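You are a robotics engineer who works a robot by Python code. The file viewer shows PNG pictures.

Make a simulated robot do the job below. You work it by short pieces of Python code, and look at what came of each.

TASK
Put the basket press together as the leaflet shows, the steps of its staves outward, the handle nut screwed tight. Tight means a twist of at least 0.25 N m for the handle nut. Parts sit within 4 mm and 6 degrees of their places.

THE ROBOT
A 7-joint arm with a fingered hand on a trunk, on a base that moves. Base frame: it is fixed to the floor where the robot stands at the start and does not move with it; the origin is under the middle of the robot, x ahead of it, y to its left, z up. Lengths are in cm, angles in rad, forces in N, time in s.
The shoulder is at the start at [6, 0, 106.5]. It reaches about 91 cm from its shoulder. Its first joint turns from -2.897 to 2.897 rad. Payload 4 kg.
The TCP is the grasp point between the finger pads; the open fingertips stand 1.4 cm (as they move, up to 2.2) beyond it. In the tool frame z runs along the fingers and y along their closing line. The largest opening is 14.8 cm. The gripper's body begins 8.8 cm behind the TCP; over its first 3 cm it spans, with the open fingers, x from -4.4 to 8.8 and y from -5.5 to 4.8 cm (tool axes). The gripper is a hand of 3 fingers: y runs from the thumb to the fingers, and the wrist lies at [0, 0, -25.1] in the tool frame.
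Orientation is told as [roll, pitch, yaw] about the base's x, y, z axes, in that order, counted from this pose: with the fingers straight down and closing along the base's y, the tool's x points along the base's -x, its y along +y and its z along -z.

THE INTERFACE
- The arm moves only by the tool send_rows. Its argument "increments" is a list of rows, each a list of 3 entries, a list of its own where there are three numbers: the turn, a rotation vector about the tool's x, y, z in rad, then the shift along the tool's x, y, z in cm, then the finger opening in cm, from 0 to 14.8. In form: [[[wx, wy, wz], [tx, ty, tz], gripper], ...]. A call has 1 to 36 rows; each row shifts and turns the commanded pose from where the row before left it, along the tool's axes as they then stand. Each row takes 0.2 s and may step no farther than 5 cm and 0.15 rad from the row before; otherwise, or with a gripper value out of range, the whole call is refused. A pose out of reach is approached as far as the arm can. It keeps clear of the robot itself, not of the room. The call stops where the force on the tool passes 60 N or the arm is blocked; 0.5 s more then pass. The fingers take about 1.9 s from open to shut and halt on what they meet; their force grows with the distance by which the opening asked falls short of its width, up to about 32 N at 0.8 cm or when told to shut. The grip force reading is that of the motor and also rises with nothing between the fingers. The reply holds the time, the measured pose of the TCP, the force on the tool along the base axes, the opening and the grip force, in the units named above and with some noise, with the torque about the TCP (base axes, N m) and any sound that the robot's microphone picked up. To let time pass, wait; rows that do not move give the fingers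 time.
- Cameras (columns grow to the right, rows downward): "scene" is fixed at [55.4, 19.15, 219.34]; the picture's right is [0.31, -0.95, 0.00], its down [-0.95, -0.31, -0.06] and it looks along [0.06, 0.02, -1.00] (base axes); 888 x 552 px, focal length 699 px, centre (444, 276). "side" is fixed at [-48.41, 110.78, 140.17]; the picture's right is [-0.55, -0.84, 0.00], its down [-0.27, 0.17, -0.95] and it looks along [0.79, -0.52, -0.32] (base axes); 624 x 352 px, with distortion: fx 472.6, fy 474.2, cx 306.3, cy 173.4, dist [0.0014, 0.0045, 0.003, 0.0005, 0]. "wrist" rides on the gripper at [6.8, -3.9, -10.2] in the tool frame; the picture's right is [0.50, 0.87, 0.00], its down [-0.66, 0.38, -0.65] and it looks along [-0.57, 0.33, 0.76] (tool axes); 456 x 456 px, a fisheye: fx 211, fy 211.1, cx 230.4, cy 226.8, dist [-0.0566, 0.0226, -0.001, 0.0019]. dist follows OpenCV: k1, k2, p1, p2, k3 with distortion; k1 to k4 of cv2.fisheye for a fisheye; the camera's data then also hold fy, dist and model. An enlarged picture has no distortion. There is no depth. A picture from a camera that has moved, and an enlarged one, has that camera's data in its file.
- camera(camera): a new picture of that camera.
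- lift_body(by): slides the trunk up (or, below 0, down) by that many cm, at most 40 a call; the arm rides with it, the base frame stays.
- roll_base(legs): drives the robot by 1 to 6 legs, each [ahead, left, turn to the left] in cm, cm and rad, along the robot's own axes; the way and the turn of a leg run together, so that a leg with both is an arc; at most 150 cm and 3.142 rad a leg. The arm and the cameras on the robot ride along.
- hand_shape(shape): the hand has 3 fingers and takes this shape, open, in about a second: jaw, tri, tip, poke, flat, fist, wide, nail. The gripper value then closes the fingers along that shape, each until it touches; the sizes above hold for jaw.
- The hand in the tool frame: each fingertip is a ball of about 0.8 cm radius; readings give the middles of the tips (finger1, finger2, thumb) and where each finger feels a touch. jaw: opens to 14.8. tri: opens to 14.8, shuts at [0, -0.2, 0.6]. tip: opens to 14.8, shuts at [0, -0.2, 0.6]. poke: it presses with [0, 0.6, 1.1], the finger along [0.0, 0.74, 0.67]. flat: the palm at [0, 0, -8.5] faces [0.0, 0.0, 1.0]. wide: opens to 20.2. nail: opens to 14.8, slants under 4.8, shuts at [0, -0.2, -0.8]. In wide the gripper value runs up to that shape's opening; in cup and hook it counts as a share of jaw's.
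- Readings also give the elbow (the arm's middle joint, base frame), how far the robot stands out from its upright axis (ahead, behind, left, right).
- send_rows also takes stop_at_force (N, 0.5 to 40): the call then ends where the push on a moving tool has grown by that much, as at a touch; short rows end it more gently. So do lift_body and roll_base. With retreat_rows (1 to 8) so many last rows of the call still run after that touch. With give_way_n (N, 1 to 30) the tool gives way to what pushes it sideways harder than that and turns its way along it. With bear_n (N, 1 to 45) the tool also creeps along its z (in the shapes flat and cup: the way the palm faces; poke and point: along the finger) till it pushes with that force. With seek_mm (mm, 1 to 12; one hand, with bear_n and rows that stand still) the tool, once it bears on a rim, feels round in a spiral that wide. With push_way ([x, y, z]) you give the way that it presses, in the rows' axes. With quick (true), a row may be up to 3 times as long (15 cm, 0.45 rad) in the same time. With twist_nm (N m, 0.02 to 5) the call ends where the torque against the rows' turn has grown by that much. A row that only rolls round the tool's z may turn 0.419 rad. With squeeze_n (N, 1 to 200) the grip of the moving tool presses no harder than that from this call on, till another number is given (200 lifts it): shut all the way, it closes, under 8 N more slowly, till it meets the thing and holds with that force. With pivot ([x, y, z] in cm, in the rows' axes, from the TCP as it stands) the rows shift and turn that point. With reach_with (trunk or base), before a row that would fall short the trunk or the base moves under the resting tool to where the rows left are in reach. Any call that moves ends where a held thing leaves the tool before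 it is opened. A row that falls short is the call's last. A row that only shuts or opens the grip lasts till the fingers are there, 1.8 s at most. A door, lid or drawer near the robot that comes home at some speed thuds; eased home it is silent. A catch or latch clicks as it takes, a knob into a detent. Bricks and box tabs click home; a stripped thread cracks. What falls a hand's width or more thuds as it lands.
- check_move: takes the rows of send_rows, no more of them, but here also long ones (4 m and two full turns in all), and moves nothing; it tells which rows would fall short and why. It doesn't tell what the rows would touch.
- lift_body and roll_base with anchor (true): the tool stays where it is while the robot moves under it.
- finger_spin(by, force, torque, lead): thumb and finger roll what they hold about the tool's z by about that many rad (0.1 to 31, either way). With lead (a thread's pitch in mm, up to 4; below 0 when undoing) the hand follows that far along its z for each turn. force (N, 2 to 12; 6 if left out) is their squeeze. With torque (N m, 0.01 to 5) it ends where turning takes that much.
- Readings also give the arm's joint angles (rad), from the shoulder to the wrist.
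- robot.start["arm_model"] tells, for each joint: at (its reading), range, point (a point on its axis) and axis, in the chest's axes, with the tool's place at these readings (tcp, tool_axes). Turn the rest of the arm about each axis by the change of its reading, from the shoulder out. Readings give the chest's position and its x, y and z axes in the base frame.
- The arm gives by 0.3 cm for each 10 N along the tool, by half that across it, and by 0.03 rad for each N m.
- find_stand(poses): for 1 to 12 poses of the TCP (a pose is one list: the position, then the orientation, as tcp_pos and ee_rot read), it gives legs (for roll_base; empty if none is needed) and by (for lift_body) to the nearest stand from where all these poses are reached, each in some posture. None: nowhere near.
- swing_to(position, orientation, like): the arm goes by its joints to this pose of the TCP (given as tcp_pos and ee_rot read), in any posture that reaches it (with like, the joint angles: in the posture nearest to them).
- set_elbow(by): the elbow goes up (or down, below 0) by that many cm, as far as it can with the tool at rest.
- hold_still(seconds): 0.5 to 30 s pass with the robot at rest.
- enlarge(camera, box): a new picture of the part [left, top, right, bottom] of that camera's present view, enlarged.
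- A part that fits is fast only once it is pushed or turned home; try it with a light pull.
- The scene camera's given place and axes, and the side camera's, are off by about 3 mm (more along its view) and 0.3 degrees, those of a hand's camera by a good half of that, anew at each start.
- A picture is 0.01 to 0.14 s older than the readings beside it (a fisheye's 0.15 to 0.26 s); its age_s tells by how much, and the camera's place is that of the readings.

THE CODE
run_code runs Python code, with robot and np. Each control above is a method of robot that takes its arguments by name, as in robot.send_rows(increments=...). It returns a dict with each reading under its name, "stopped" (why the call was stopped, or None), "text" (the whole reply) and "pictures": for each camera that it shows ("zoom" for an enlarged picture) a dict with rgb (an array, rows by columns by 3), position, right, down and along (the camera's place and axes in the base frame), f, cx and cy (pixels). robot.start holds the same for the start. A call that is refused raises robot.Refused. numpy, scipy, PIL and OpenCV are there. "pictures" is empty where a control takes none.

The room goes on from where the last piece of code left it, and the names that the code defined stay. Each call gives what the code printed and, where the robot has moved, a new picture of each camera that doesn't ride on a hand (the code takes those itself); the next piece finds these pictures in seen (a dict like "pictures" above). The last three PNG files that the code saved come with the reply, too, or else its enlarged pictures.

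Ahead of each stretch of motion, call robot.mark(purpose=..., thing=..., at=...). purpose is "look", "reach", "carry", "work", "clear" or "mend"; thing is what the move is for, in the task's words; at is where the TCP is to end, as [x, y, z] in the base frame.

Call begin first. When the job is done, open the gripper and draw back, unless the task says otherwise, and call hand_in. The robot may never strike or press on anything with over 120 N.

Request:
begin()

```text
The code runs in /workdir/runs/start0.
time_s: 0.0
tcp_pos: [38.34, -10.16, 115.96]
ee_rot: [-0.001, 0.001, 0.001]
contact_force: [-0.8, -0.3, -0.7]
ft_torque: [0.01, -0.01, 0.04]
gripper_width: 14.79
grip_force: 0.0
shape: jaw
fingertips: [[7.09, 4.1, 0.57], [-7.05, 4.11, 0.59], [0.02, -8.11, 0.61]]
joint angles: [-0.674, -0.117, -0.888, 1.728, -0.091, 1.487, -1.775]
elbow: [6.31, -3.05, 140.35]
trunk travel left (down, up): [-50.0, 9.0]
robot x, y, heading: [0.02, 0.29, -0.0]
stands out: [46.5, 28.5, 33.6, 26.1]
chest position: [-0.02, 0.02, 106.4]
chest axes: [[1.0, 0.0, 0.0], [0.0, 1.0, 0.0], [0.0, 0.0, 1.0]]
at 0 s; pictures: scene, side
```

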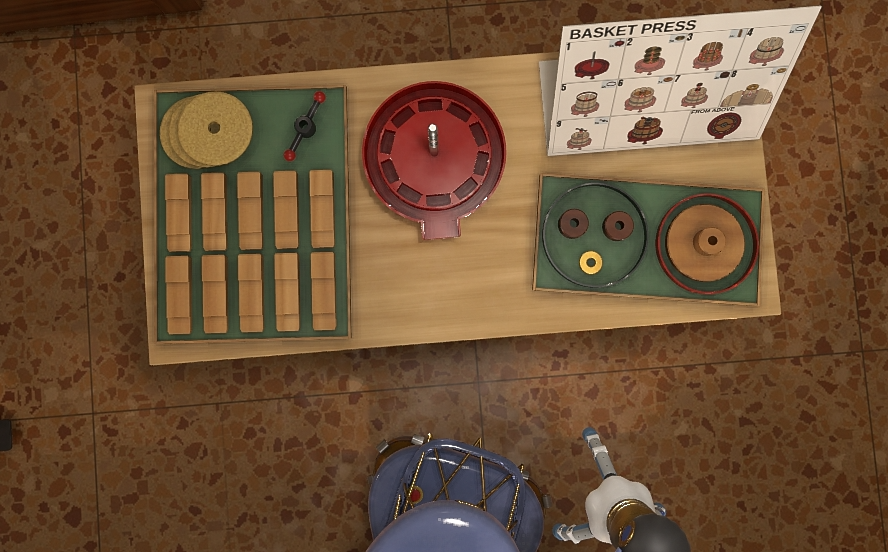

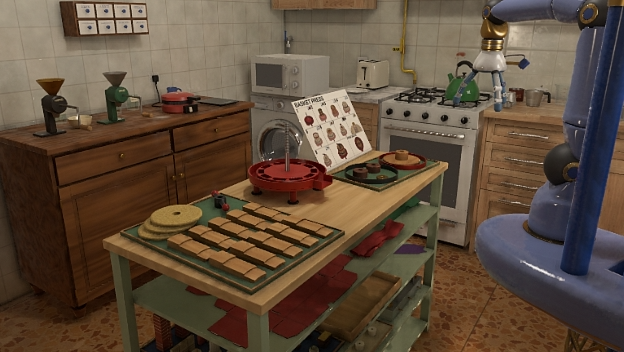

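```python
import numpy as np
from PIL import Image
print(robot.start.keys())
print(robot.start['arm_model'])
for k,v in robot.start['pictures'].items():
    print(k,{a:b for a,b in v.items() if a!='rgb'})
r=robot.enlarge(camera='scene',box=[540,0,830,165])
print(r.keys())
z=r['pictures']['zoom']; print(z['rgb'].shape,{a:b for a,b in z.items() if a!='rgb'})
Image.fromarray(z['rgb']).save('leaf.png')
```

```text
dict_keys(['stopped', 'text', 'time_s', 'tcp_pos', 'ee_rot', 'contact_force', 'ft_torque', 'gripper_width', 'grip_force', 'shape', 'fingertips', 'joint angles', 'elbow', 'trunk travel left (down, up)', 'robot x, y, heading', 'stands out', 'chest position', 'chest axes', 'pictures', 'arm_model'])
{'at': [-0.6744, -0.11694, -0.88872, 1.72857, -0.09128, 1.4872, -1.7743], 'range': [[-2.86234, 2.86234], [-1.46608, 2.05949], [-2.56563, 2.56563], [0.03491, 2.56563], [-2.86234, 2.86234], [-2.00713, 2.00713], [-3.00197, 3.00197]], 'point': [[6.0, 0.0, -16.17], [6.0, 0.0, 0.02], [5.08, -0.74, 10.05], [6.49, -3.24, 33.72], [16.82, -5.71, 36.48], [38.28, -10.14, 34.64], [38.28, -10.14, 27.64]], 'axis': [[0.0, 0.0, -1.0], [-0.6244, 0.7811, 0.0], [-0.0911, -0.0729, 0.9932], [0.2086, 0.9738, 0.0906], [0.976, -0.2013, -0.0835], [0.202, 0.9794, -0.0001], [-0.0001, -0.0001, -1.0]], 'slides': [False, False, False, False, False, False, False], 'tcp': [38.28, -10.15, 9.57], 'tool_axes': [[-1.0, 0.0, 0.0001], [0.0, 1.0, -0.0001], [-0.0001, -0.0001, -1.0]]}
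scene {'position': array([ 55.4 ,  19.15, 219.34]), 'right': array([ 0.308 , -0.9514,  0.    ]), 'down': array([-0.9497, -0.3075, -0.0602]), 'along': array([ 0.0572,  0.0185, -0.9982]), 'f': 698.7, 'cx': 444.0, 'cy': 276.0, 'age_s': 0.041}
wrist {'position': array([ 31.53, -14.01, 126.17]), 'right': array([-0.4988,  0.8667, -0.0009]), 'down': array([0.6556, 0.378 , 0.6537]), 'along': array([ 0.5669,  0.3255, -0.7568]), 'f': 211.0, 'cx': 230.4, 'cy': 226.8, 'fy': 211.1, 'dist': array([-0.0566,  0.0226, -0.001 ,  0.0019]), 'model': 'fisheye', 'age_s': 0.201}
side {'position': array([-48.41, 110.78, 140.17]), 'right': array([-0.55  , -0.8352,  0.    ]), 'down': array([-0.2652,  0.1746, -0.9482]), 'along': array([ 0.792 , -0.5215, -0.3175]), 'f': 472.6, 'cx': 306.3, 'cy': 173.4, 'fy': 474.2, 'dist': array([0.0014, 0.0045, 0.003 , 0.0005, 0.    ]), 'model': 'radial', 'age_s': 0.071}
dict_keys(['stopped', 'text', '3.06 times; it has an f, cx and cy of its own', 'pictures'])
(552, 888, 3) {'position': array([ 55.4 ,  19.15, 219.34]), 'right': array([ 0.308 , -0.9514,  0.    ]), 'down': array([-0.9497, -0.3075, -0.0602]), 'along': array([ 0.0572,  0.0185, -0.9982]), 'f': 2139.5, 'cx': -294.0, 'cy': 845.1, 'age_s': 0.041}
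at 0 s; pictures: leaf.png
```

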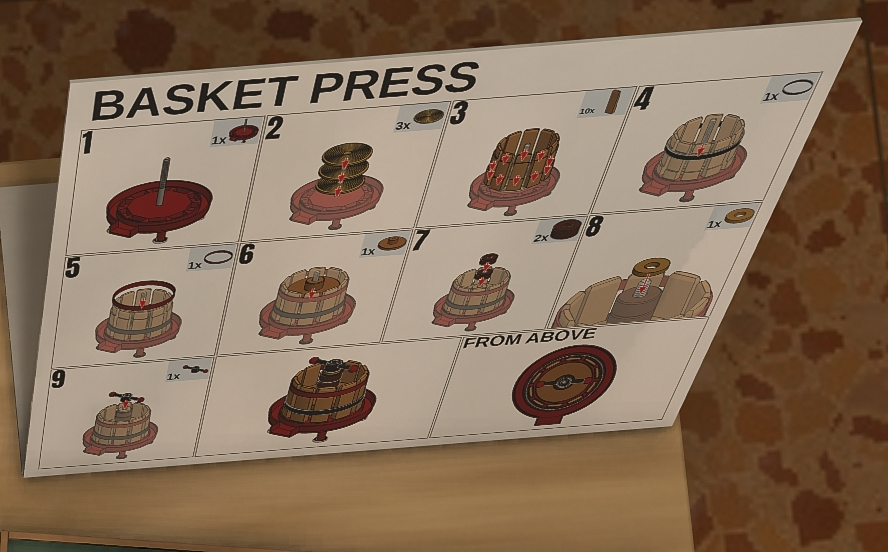

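```python
def zoom(cam,box,name=None):
    r=robot.enlarge(camera=cam,box=box)
    z=r['pictures']['zoom']
    if name: Image.fromarray(z['rgb']).save(name)
    return z
z=zoom('scene',[555,25,690,105],'a.png')
z=zoom('scene',[680,15,815,100],'b.png')
z=zoom('scene',[555,75,690,158],'c.png')
```

```text
at 0 s; pictures: a.png, b.png, c.png
```

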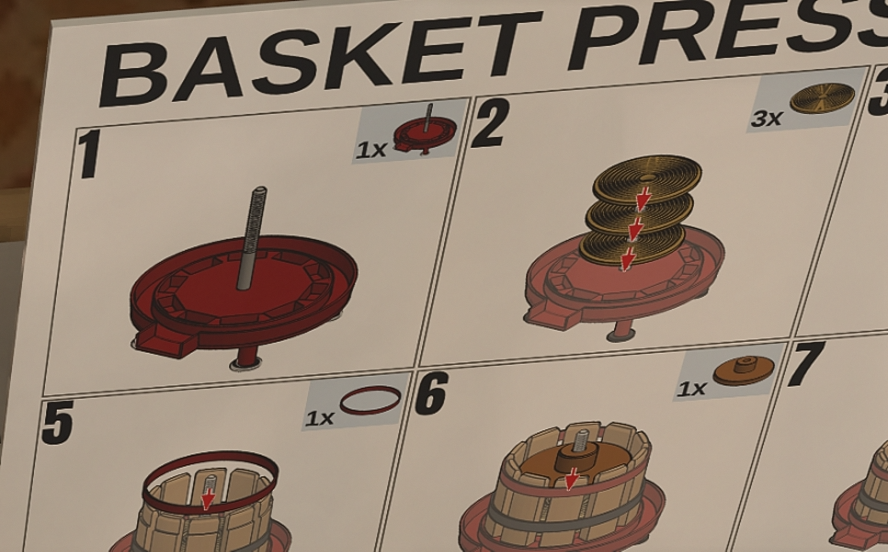

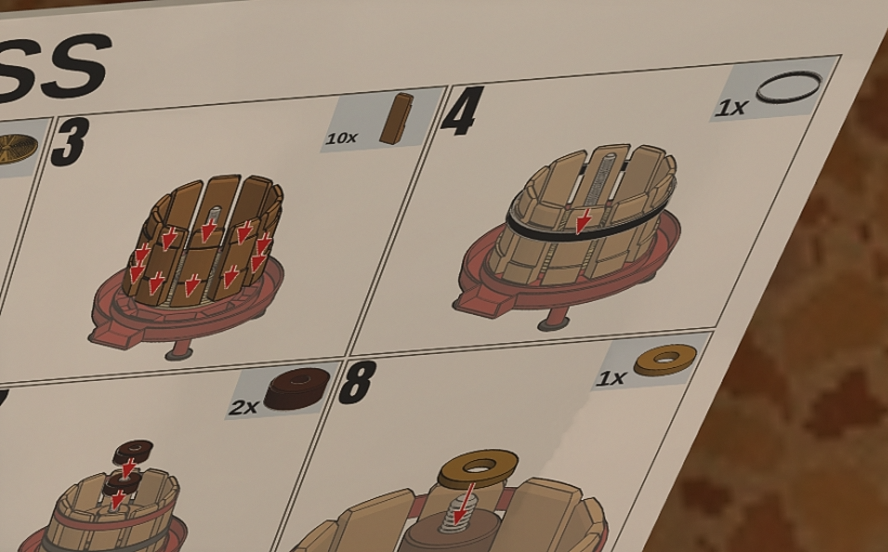

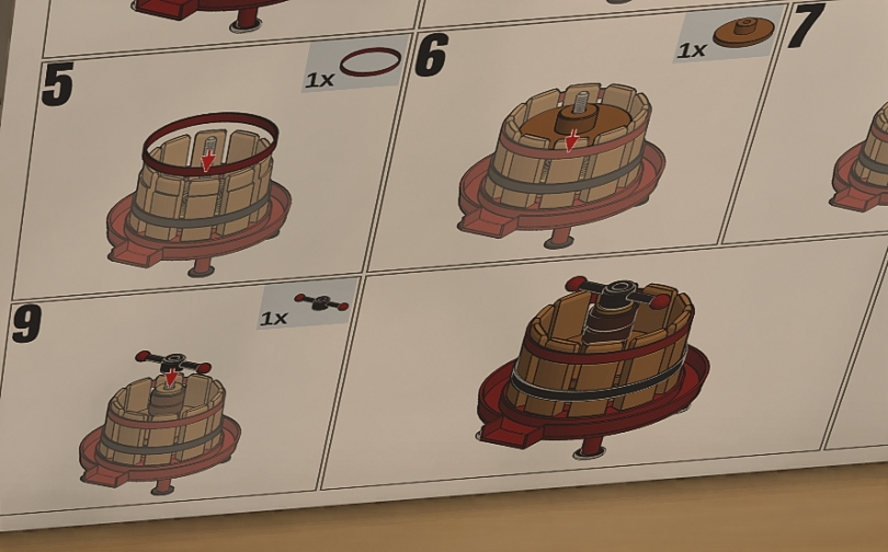

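```python
z=zoom('scene',[665,62,800,148],'a.png')
z=zoom('scene',[340,70,530,250],'b.png')
z=zoom('scene',[525,165,775,315],'c.png')
```

```text
at 0 s; pictures: a.png, b.png, c.png
```

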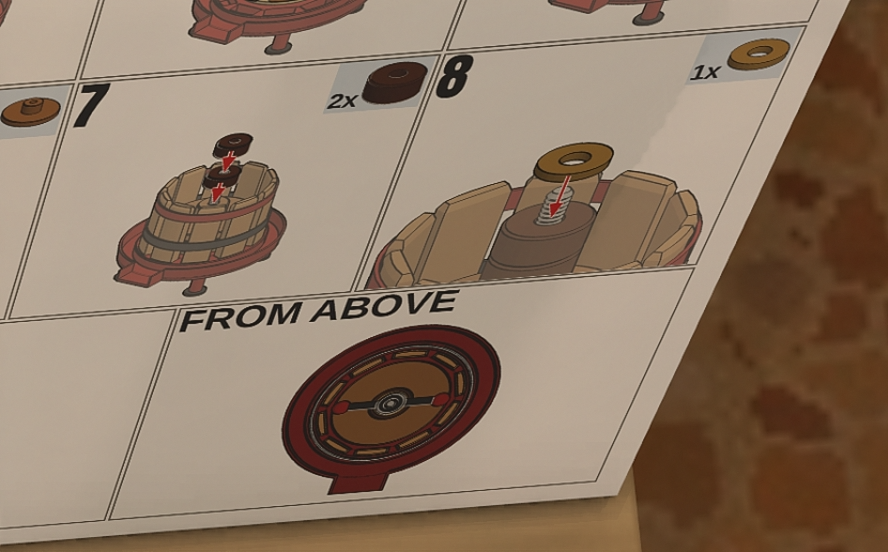

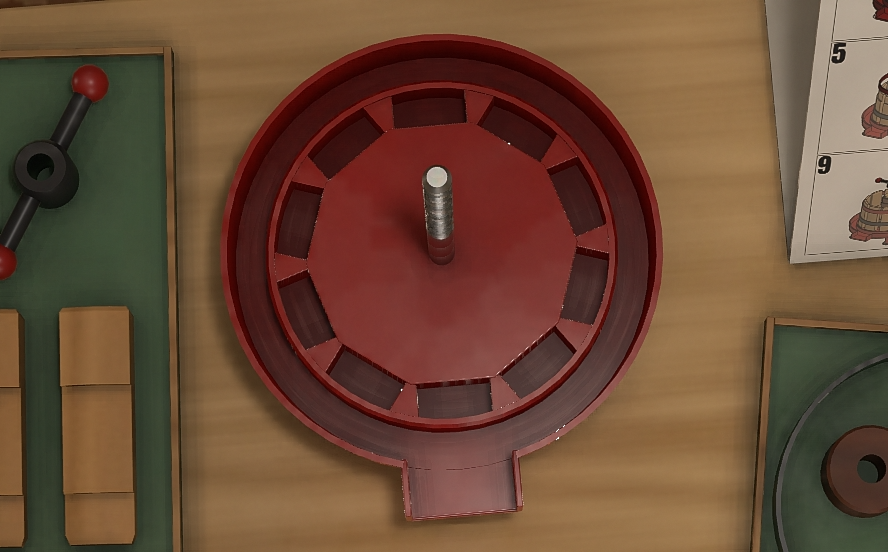

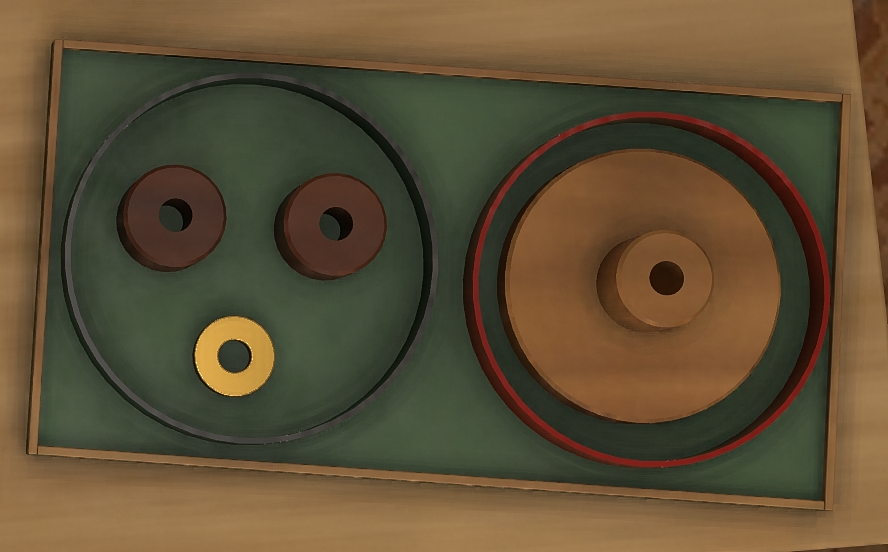

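```python
z=zoom('scene',[150,80,350,200],'a.png')
z=zoom('scene',[130,160,370,345],'b.png')
z=zoom('side',[130,185,345,300],'c.png')
```

```text
at 0 s; pictures: a.png, b.png, c.png
```

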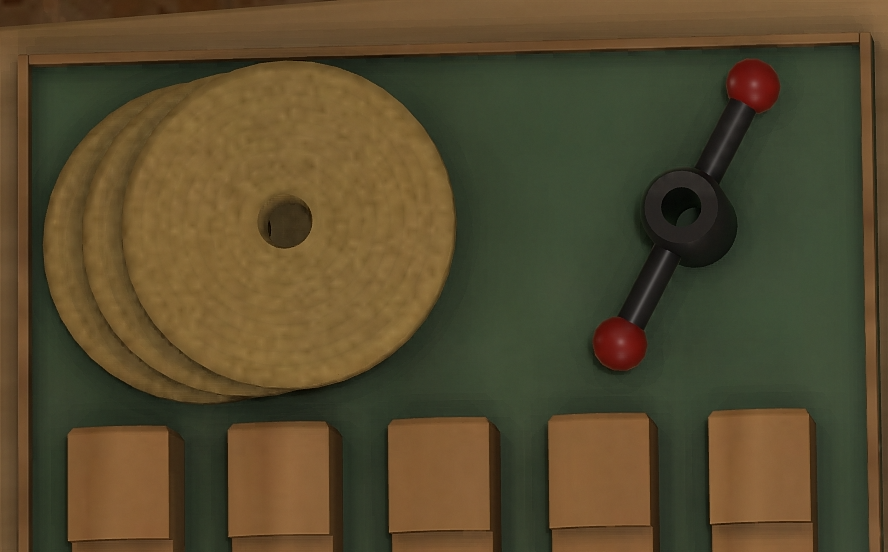

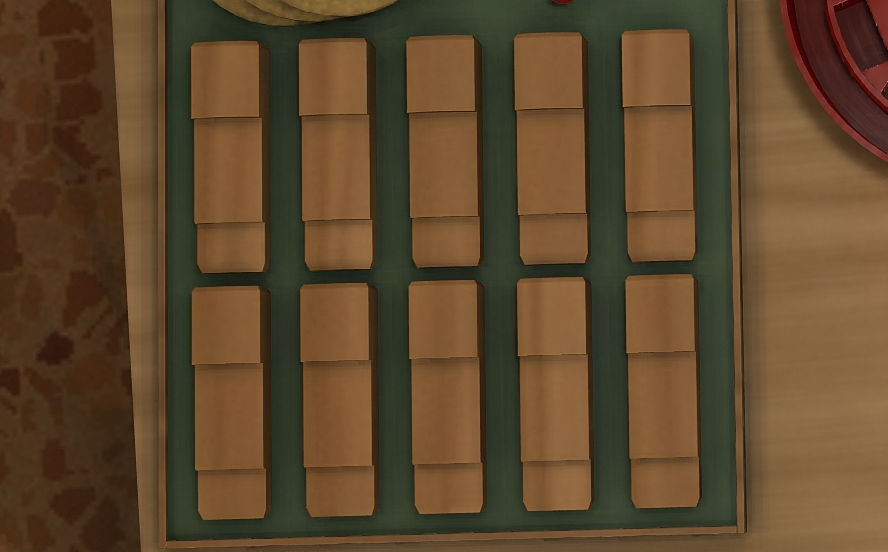

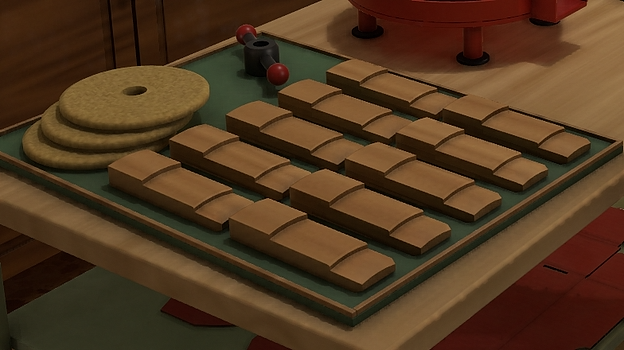

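```python
z=zoom('side',[240,115,345,210],'a.png')
z=zoom('side',[325,135,440,200],'b.png')
z=zoom('side',[160,215,270,290],'c.png')
```

```text
at 0 s; pictures: a.png, b.png, c.png
```

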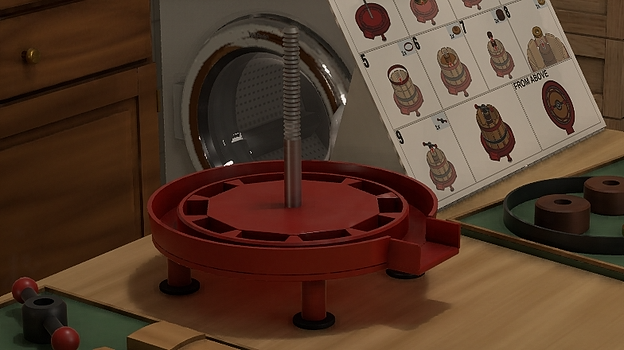

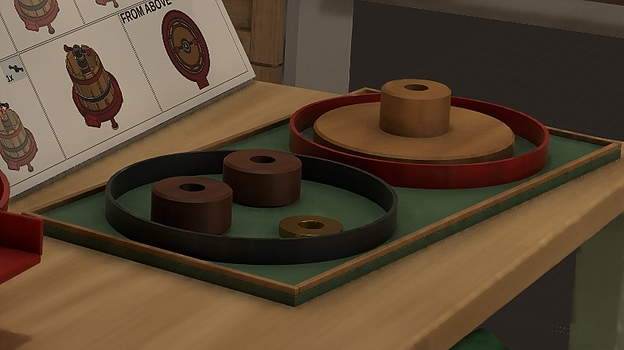

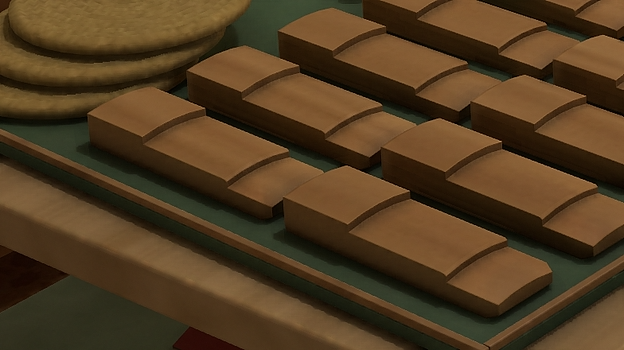

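```python
r=robot.camera(camera='wrist'); Image.fromarray(r['pictures']['wrist']['rgb']).resize((912,912)).save('a.png')
z=zoom('side',[135,180,245,250],'b.png')
z=zoom('side',[440,0,560,120],'c.png')
print(r['text'])
```

```text
taken
at 0 s; pictures: a.png, b.png, c.png
```

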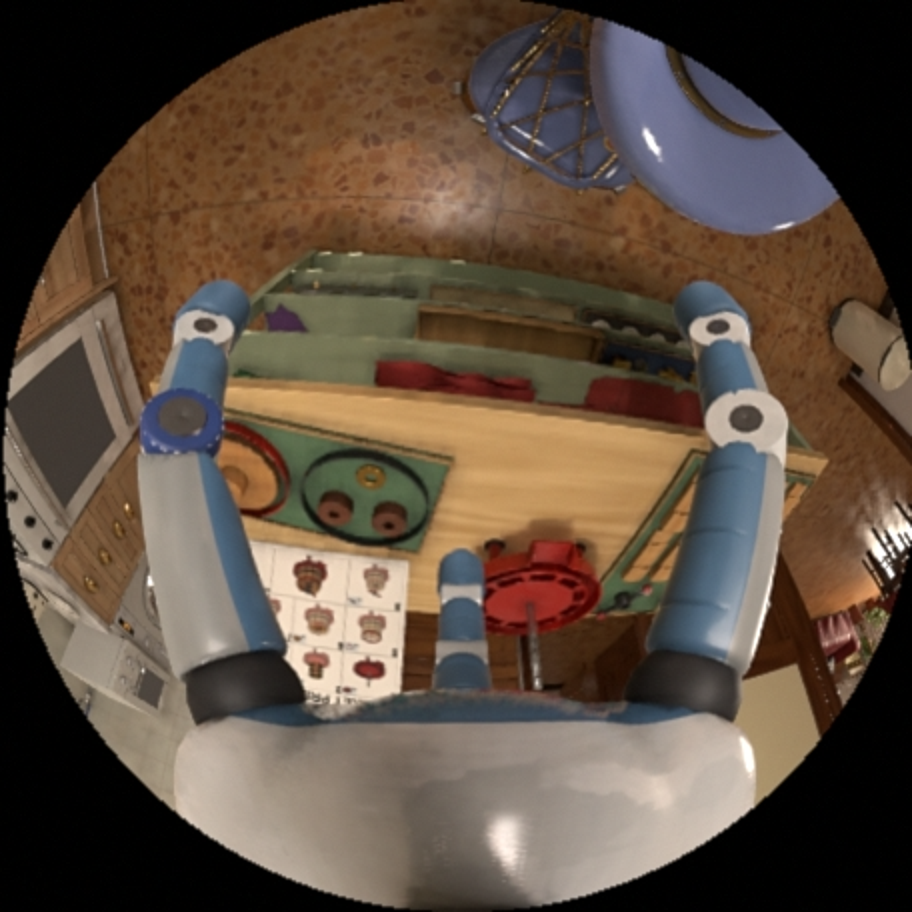

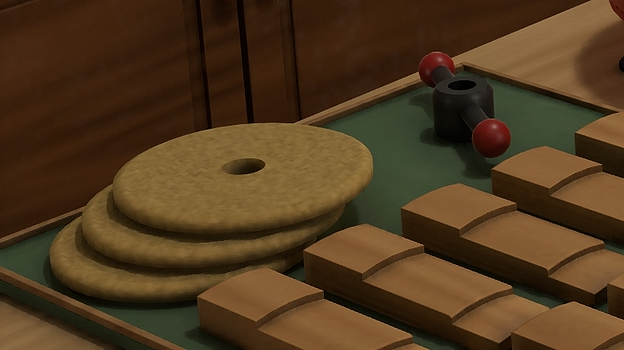

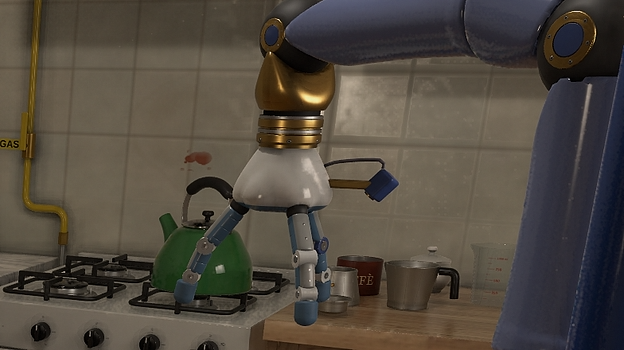

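```python
import cv2
from scipy.spatial.transform import Rotation as Rot
from scipy.optimize import least_squares
np.set_printoptions(precision=2,suppress=True,linewidth=150)
def ray(c,u,v):
    fy=c.get('fy',c['f'])
    x=(u-c['cx'])/c['f']; y=(v-c['cy'])/fy
    if c.get('model')=='fisheye':
        td=np.hypot(x,y); k=c['dist']; t=td
        for _ in range(20):
            t=td/(1+k[0]*t**2+k[1]*t**4+k[2]*t**6+k[3]*t**8)
        s=np.sin(t)/max(td,1e-9)
        d=c['right']*x*s+c['down']*y*s+c['along']*np.cos(t)
    else:
        if c.get('model')=='radial':
            p=cv2.undistortPoints(np.array([[[x,y]]],float),np.eye(3),np.array(c['dist'],float))[0,0]; x,y=p
        d=c['right']*x+c['down']*y+c['along']
    return np.array(c['position'],float),d/np.linalg.norm(d)
def proj(c,P):
    P=np.atleast_2d(np.array(P,float))-c['position']
    X=P@c['right'];Y=P@c['down'];Z=P@c['along']
    fy=c.get('fy',c['f'])
    if c.get('model')=='fisheye':
        r=np.hypot(X,Y);t=np.arctan2(r,Z);k=c['dist']
        td=t*(1+k[0]*t**2+k[1]*t**4+k[2]*t**6+k[3]*t**8)
        x=X/r*td;y=Y/r*td
    else:
        x=X/Z;y=Y/Z
        if c.get('model')=='radial':
            k=c['dist'];r2=x*x+y*y;f=1+k[0]*r2+k[1]*r2**2+k[4]*r2**3
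            x,y=x*f+2*k[2]*x*y+k[3]*(r2+2*x*x),y*f+k[2]*(r2+2*y*y)+2*k[3]*x*y
    return np.stack([c['cx']+c['f']*x,c['cy']+fy*y],1)
def onz(c,u,v,z):
    o,d=ray(c,u,v); return o+d*(z-o[2])/d[2]
def tri(*obs):
    A=np.zeros((3,3));b=np.zeros(3);rs=[]
    for c,u,v in obs:
        o,d=ray(c,u,v);M=np.eye(3)-np.outer(d,d);A+=M;b+=M@o;rs.append((o,M))
    P=np.linalg.solve(A,b)
    return P,[round(float(np.linalg.norm(M@(P-o))),2) for o,M in rs]
Sbase=zoom('scene',[340,70,530,250]); Dbase=zoom('side',[240,115,345,210])
Sright=zoom('scene',[525,165,775,315]); Dright=zoom('side',[325,135,440,200])
Smat=zoom('scene',[150,80,350,200]); Dmat=zoom('side',[135,180,245,250])
Sst=zoom('scene',[130,160,370,345]); Dst=zoom('side',[160,215,270,290]); Dtray=zoom('side',[130,185,345,300])
print('spindle top',tri((Sbase,436.5,176.5),(Dbase,291,29)))
print('spindle foot',tri((Sbase,440.5,252),(Dbase,293,205)))
print('washer',tri((Sright,234.5,356),(Dright,311,224)))
print('blockL',tri((Sright,175.5,215),(Dright,192,187)))
print('blockR',tri((Sright,336,223.5),(Dright,263,159)))
print('plate',tri((Sright,666.5,278),(Dright,416,87)))
print('mat',tri((Smat,285,221),(Dmat,243.5,166.5)))
print('nut',tri((Smat,681,206),(Dmat,462,85)))
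print('ball1',tri((Smat,753,86),(Dmat,436.5,70)))
print('ball2',tri((Smat,620,344),(Dmat,491,138)))
print('tray corner',tri((Sst,165,548),(Dtray,354,316)))
print('tray R corner',tri((Sright,27,454),(Dright,297,294)))
S0=robot.start['pictures']['scene'];D0=robot.start['pictures']['side']
print('table corner',tri((S0,149.5,365),(D0,251,298)),tri((S0,780,315),(D0,447,163)),tri((S0,135,86),(D0,103,241)))
```

```text
spindle top (array([ 84.72,  30.73, 105.94]), [0.17, 0.17])
spindle foot (array([84.65, 30.76, 89.21]), [0.21, 0.21])
washer (array([74.78, -4.59, 83.24]), [0.33, 0.33])
blockL (array([80.83,  1.09, 85.28]), [0.32, 0.32])
blockR (array([83.08, -7.35, 85.28]), [0.32, 0.32])
plate (array([ 85.33, -24.5 ,  87.47]), [0.4, 0.4])
mat (array([76.78, 72.94, 86.12]), [0.16, 0.16])
nut (array([82.82, 56.85, 85.7 ]), [0.17, 0.17])
ball1 (array([89.18, 55.92, 84.47]), [0.2, 0.2])
ball2 (array([76.41, 57.79, 84.54]), [0.2, 0.2])
tray corner (array([33.49, 70.99, 82.75]), [0.13, 0.13])
tray R corner (array([66.1 ,  4.51, 82.67]), [0.24, 0.24])
table corner (array([29.82, 71.8 , 83.13]), [1.28, 1.28]) (array([ 76.83, -43.1 ,  81.53]), [0.68, 0.68]) (array([80.64, 92.78, 81.25]), [0.08, 0.08])
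at 0 s; pictures: 024_zoom.png, 025_zoom.png, 026_zoom.png
```

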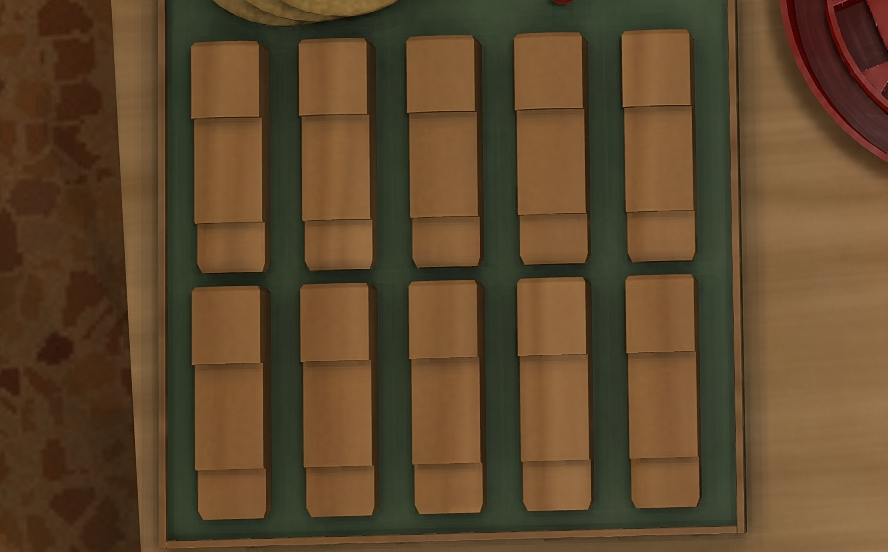

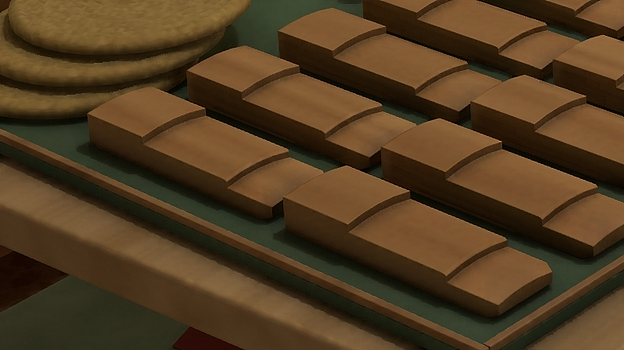

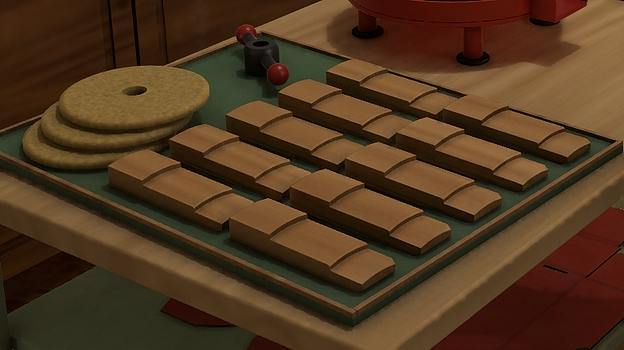

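```python
S1=zoom('scene',[150,245,230,340]); D1=zoom('side',[205,240,275,285])
Image.fromarray(S1['rgb']).save('a.png')
Image.fromarray(D1['rgb']).resize((1248,700),Image.LANCZOS).save('b.png')
D2=zoom('side',[245,150,335,208])
Image.fromarray(D2['rgb']).resize((1248,700),Image.LANCZOS).save('c.png')
print(S1['f'],D1['f'],D1['rgb'].shape,D2['rgb'].shape)
```

```text
4060.0 3700.7 (350, 624, 3) (350, 624, 3)
at 0 s; pictures: a.png, b.png, c.png
```

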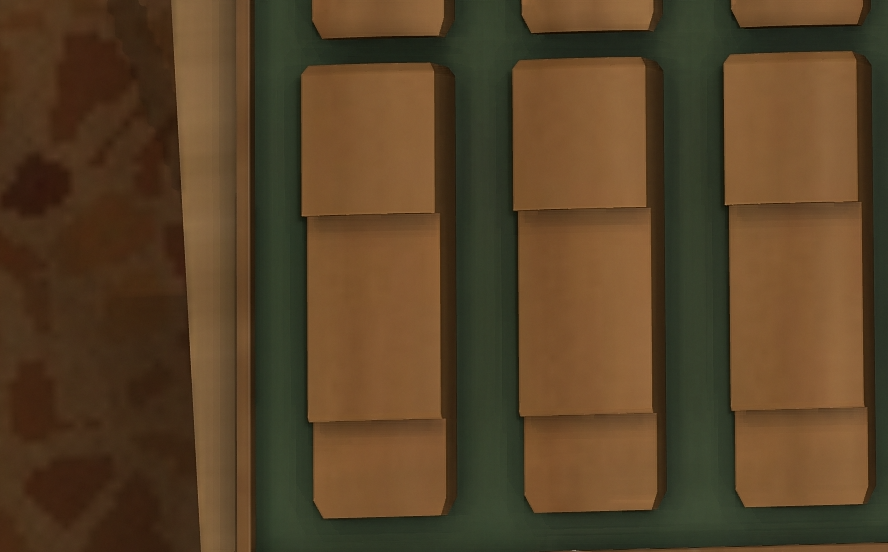

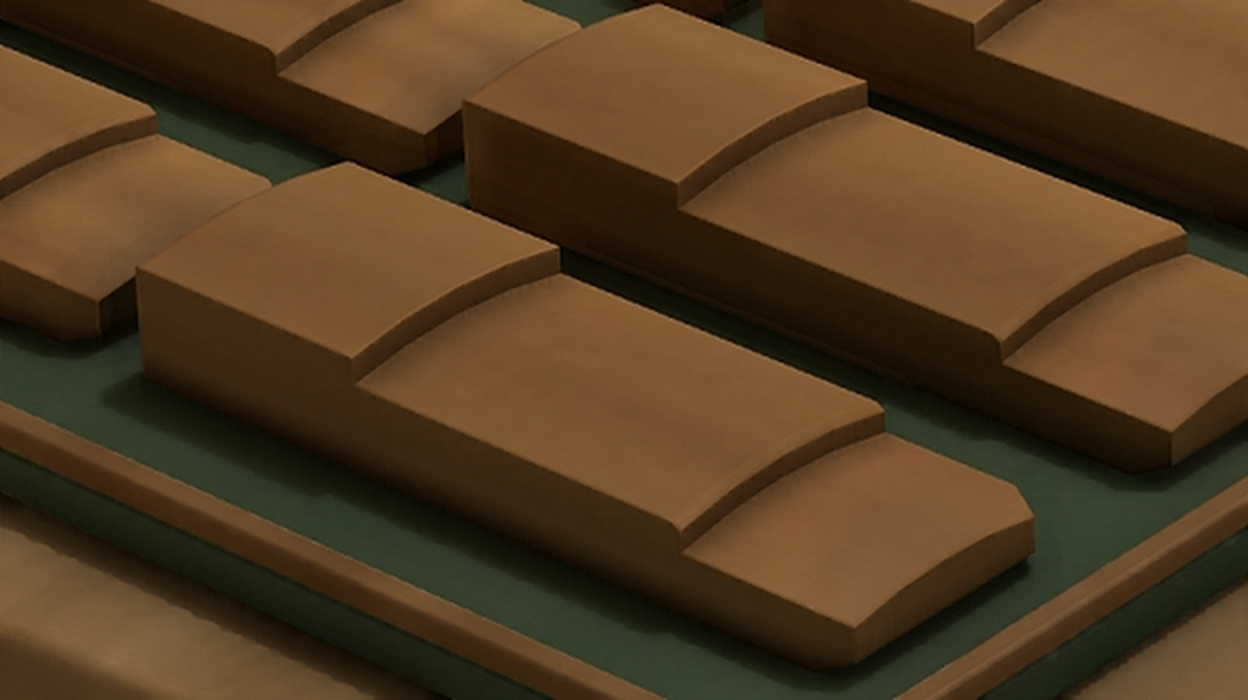

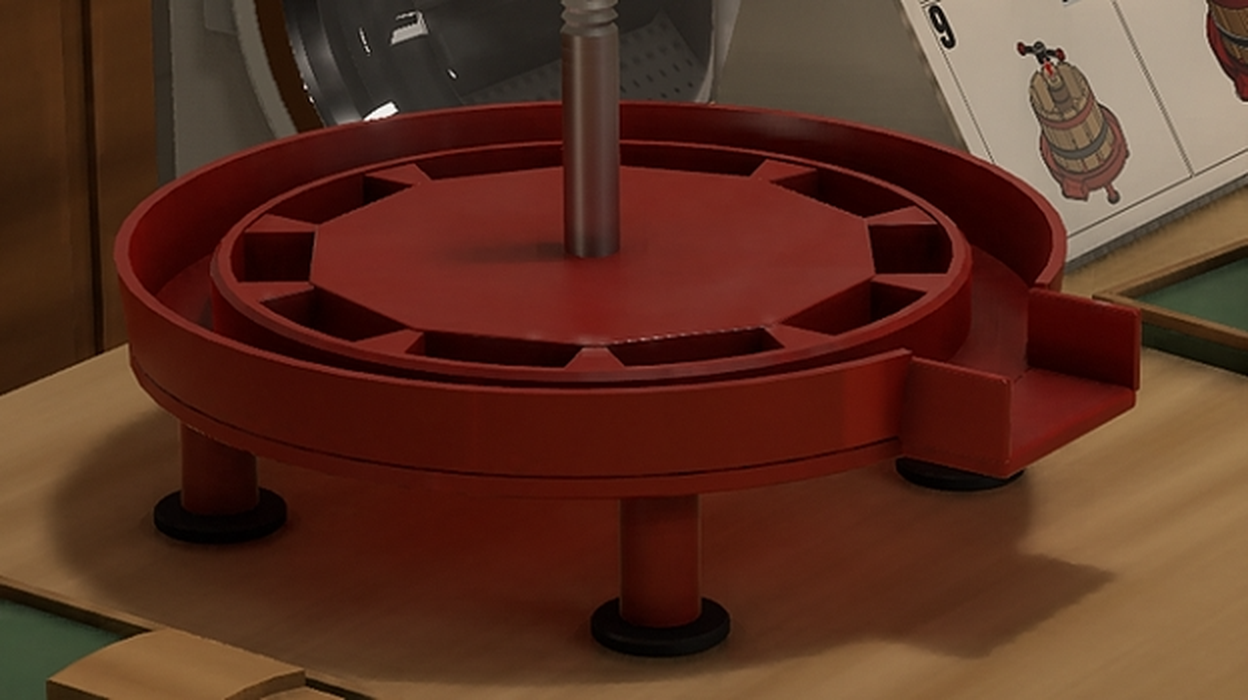

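```python
def h(u,v): return (u+.5)/2-.5,(v+.5)/2-.5
pts={'thickL':((301.5,74),(137,270)),'s1topL':((302,216),(352,359)),'s1botL':((308,217),(355,384)),'s2topL':((309,421),(678,528)),'s2botL':((314,423),(683,553)),
's1topR':((435,212),(559,247)),'s1botR':((440,213),(560,273)),'s2topR':((441,418),(885,410)),'s2botR':((445,419),(886,432)),'endL':((323,518),(856,627)),'endR':((442,515),(1034,518))}
PP={}
for k,(a,b) in pts.items():
    PP[k],e=tri((S1,*a),(D1,*h(*b))); print(k,PP[k],e)
# bottom edge of left face: vertical drop from thickL
for zz in [81.5,82,82.2,82.4]:
    print(zz, proj(D1,[*PP['thickL'][:2],zz])*2+.5)
S2=zoom('scene',[375,90,495,215]); Image.fromarray(S2['rgb']).resize((1776,1104),Image.LANCZOS).save('a.png')
```

```text
thickL [49.95 74.16 84.53] [0.13, 0.13]
s1topL [45.48 72.55 84.57] [0.12, 0.12]
s1botL [45.48 72.52 84.14] [0.12, 0.12]
s2topL [39.07 70.26 84.08] [0.12, 0.12]
s2botL [39.01 70.23 83.68] [0.12, 0.12]
s1topR [46.97 68.4  84.56] [0.13, 0.13]
s1botR [46.97 68.4  84.11] [0.14, 0.14]
s2topR [40.52 66.12 84.05] [0.11, 0.11]
s2botR [40.49 66.12 83.69] [0.12, 0.12]
endL [36.09 68.94 83.51] [0.1, 0.1]
endR [37.42 65.25 83.44] [0.14, 0.14]
81.5 [[157.24 444.57]]
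82 [[155.17 416.21]]
82.2 [[154.34 404.85]]
82.4 [[153.51 393.48]]
at 0 s; pictures: a.png
```

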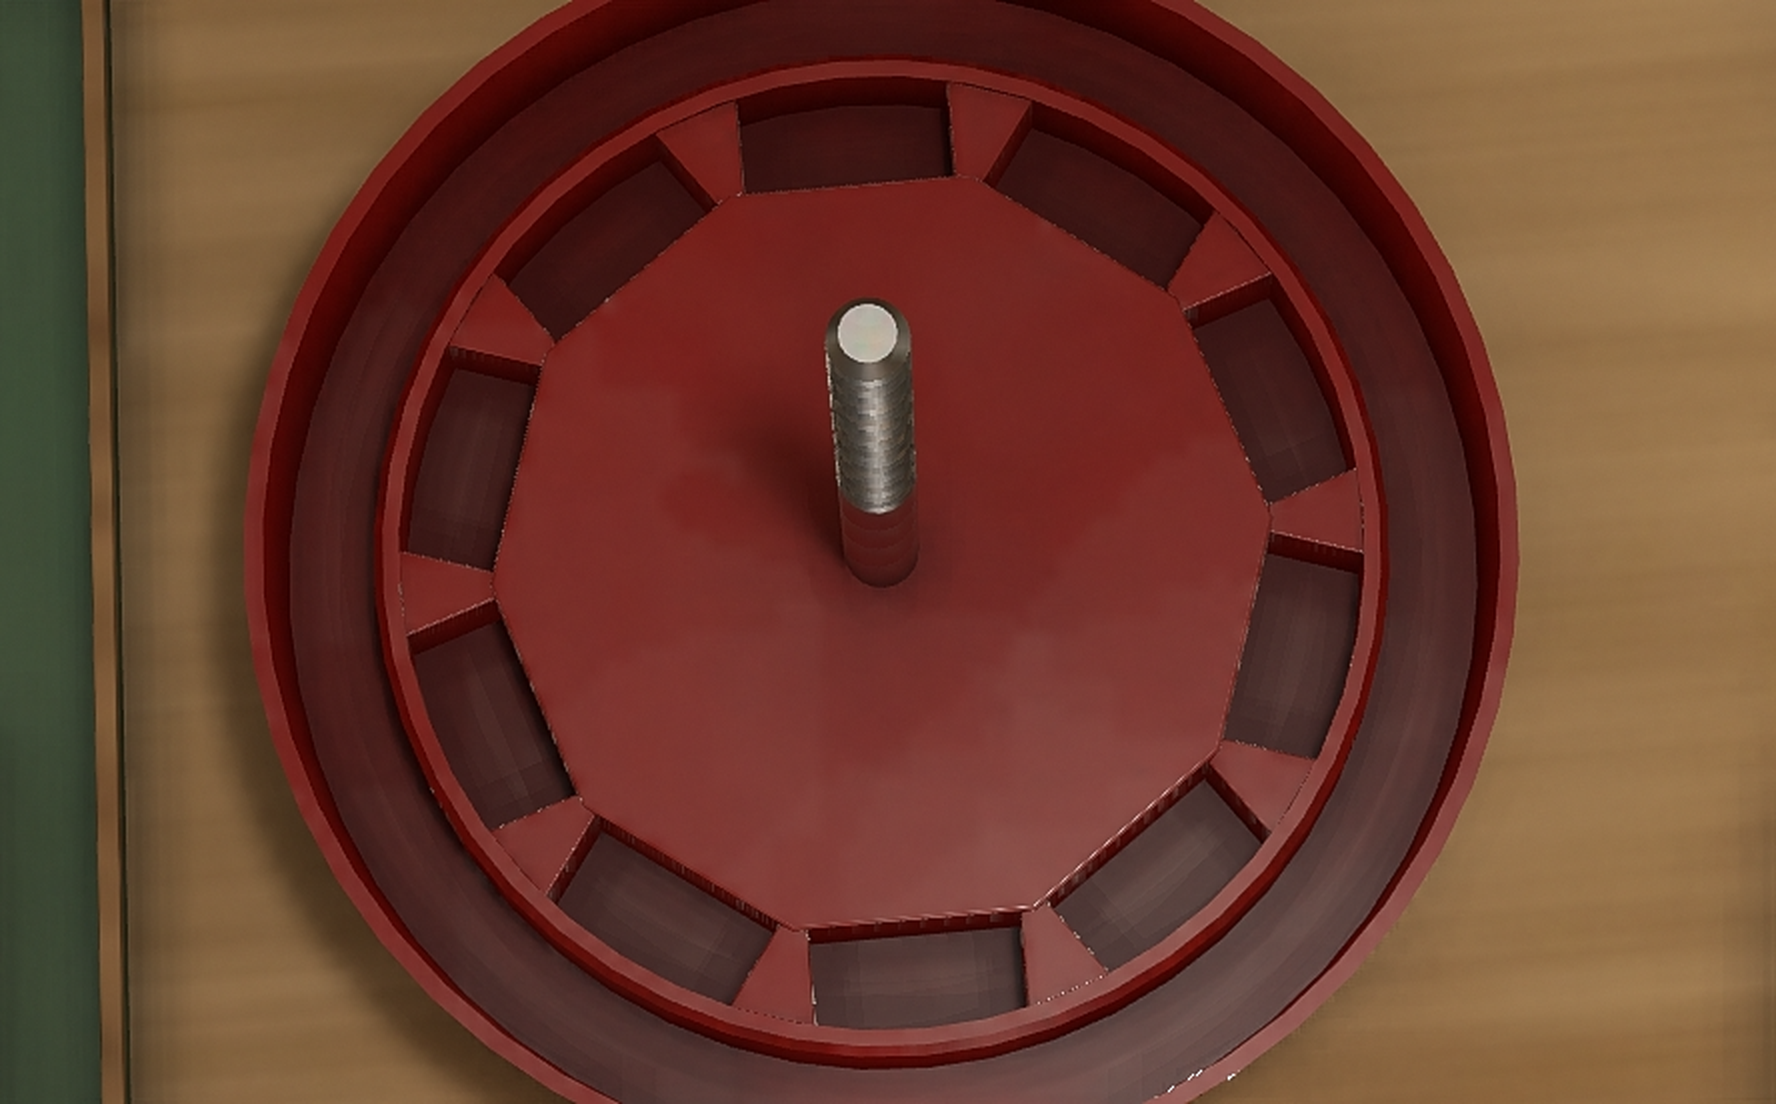

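```python
# socket inner corners (2x px), clockwise from top socket
inner=[((744,193),(953,177)),((985,183),(1168,289)),((1187,314),(1270,505)),((1270,533),(1224,741)),((1209,763),(1050,902)),((1021,912),(808,929)),((779,922),(597,816)),((581,796),(495,600)),((494,572),(541,366)),((556,342),(716,206))]
outer=[((736,102),(947,83)),((1032,100),(1214,210)),((1271,273),(1357,467)),((1363,551),(1315,760)),((1269,832),(1108,972)),((1029,1005),(816,1024)),((733,1004),(548,895)),((494,828),(408,636)),((401,552),(450,346)),((495,274),(657,135))]
# height: triangulate divider corners seen in the side camera
ZS=89.2
I=np.array([[onz(S2,*h(*p),ZS) for p in s] for s in inner]);O=np.array([[onz(S2,*h(*p),ZS) for p in s] for s in outer])
C=I.reshape(-1,3).mean(0);print(C,O.reshape(-1,3).mean(0))
for i in range(10):
    m=I[i].mean(0)-C;mo=O[i].mean(0)-C
    print(i,np.hypot(*m[:2]).round(2),np.degrees(np.arctan2(m[1],m[0])).round(1),np.hypot(*mo[:2]).round(2),np.degrees(np.arctan2(mo[1],mo[0])).round(1),np.linalg.norm(I[i,0]-I[i,1]).round(2),np.linalg.norm(O[i,0]-O[i,1]).round(2),np.linalg.norm(O[i,0]-C).round(2))
im=np.array(Image.fromarray(D2['rgb']).resize((1248,700),Image.LANCZOS)).copy()
for p in proj(D2,np.vstack([I.reshape(-1,3),O.reshape(-1,3)]))*2+.5: cv2.circle(im,tuple(np.round(p).astype(int)),3,(0,255,0),-1)
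Image.fromarray(im).save('a.png')
print('outer ring', np.linalg.norm(onz(S2,*h(880,76),ZS)-C), np.linalg.norm(onz(S2,*h(880,61),ZS)-C))
for zz in [86.5,87,87.3,87.6,88]:
    print(zz,proj(S2,[*onz(S2,*h(845,77),ZS)[:2],zz])*2+.5)
print('spindle dia',np.linalg.norm(onz(S2,*h(825,340),105.5)-onz(S2,*h(911,340),105.5)),np.linalg.norm(onz(S2,*h(838,333),105.9)-onz(S2,*h(897,333),105.9)), onz(S2,*h(867.5,333),105.94))
```

```text
[84.5  30.49 89.2 ] [84.52 30.5  89.2 ]
0 8.01 23.2 10.03 23.0 4.49 4.54 10.28
1 8.02 -13.2 10.05 -12.9 4.55 4.58 10.33
2 8.02 -49.4 10.04 -48.9 4.5 4.59 10.29
3 7.99 -85.3 9.99 -84.9 4.6 4.63 10.26
4 8.02 -121.0 9.97 -121.2 4.52 4.56 10.21
5 7.96 -157.1 9.99 -157.1 4.55 4.55 10.23
6 7.98 166.7 9.98 166.9 4.5 4.58 10.23
7 7.99 131.1 9.98 130.8 4.61 4.53 10.18
8 8.01 94.9 10.02 95.0 4.57 4.58 10.28
9 8.02 59.1 10.01 59.0 4.52 4.6 10.26
outer ring 10.349029254209926 10.676514285005506
86.5 [[847.48 115.98]]
87 [[847.03 108.93]]
87.3 [[846.76 104.68]]
87.6 [[846.49 100.41]]
88 [[846.13  94.69]]
spindle dia 1.6098253194038388 1.1006107197366837 [ 84.61  30.57 105.94]
at 0 s; pictures: a.png
```

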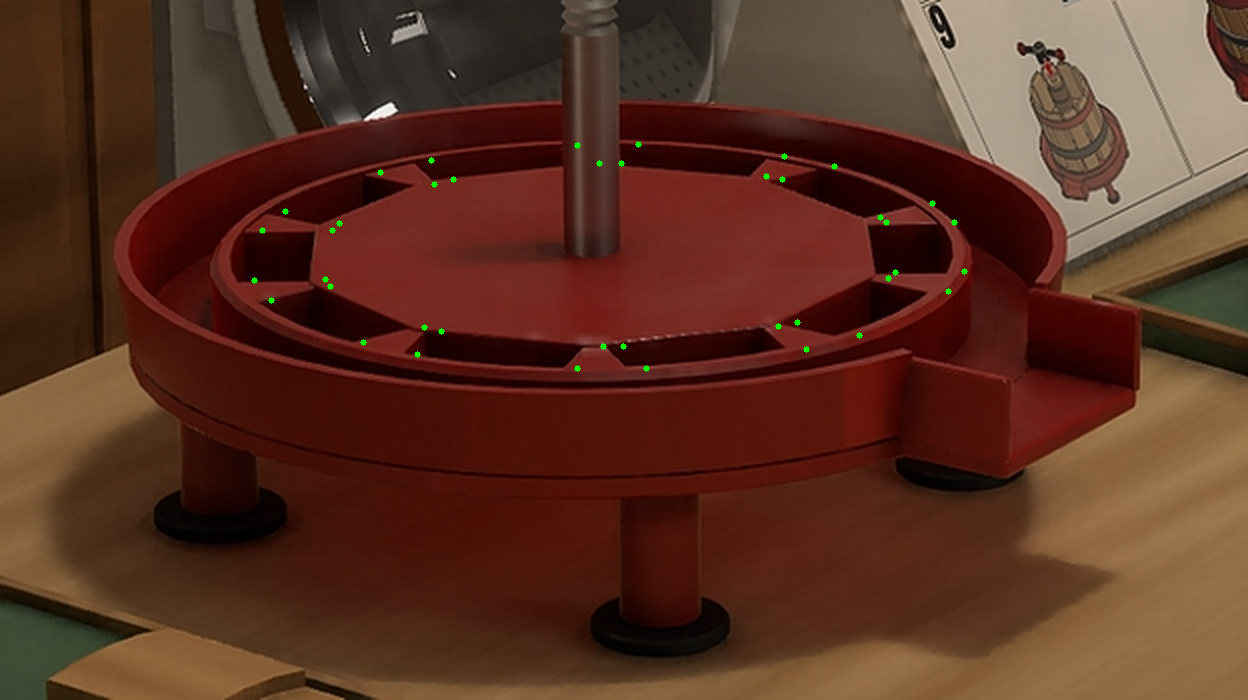

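```python
Sr=zoom('scene',[340,400,720,552],'a.png')
Dr=zoom('side',[380,100,624,352]);Image.fromarray(Dr['rgb']).resize((1248,700),Image.LANCZOS).save('b.png')
Image.fromarray(D0['rgb']).resize((1872,1056),Image.LANCZOS).save('c.png')
```

```text
at 0 s; pictures: a.png, b.png, c.png
```

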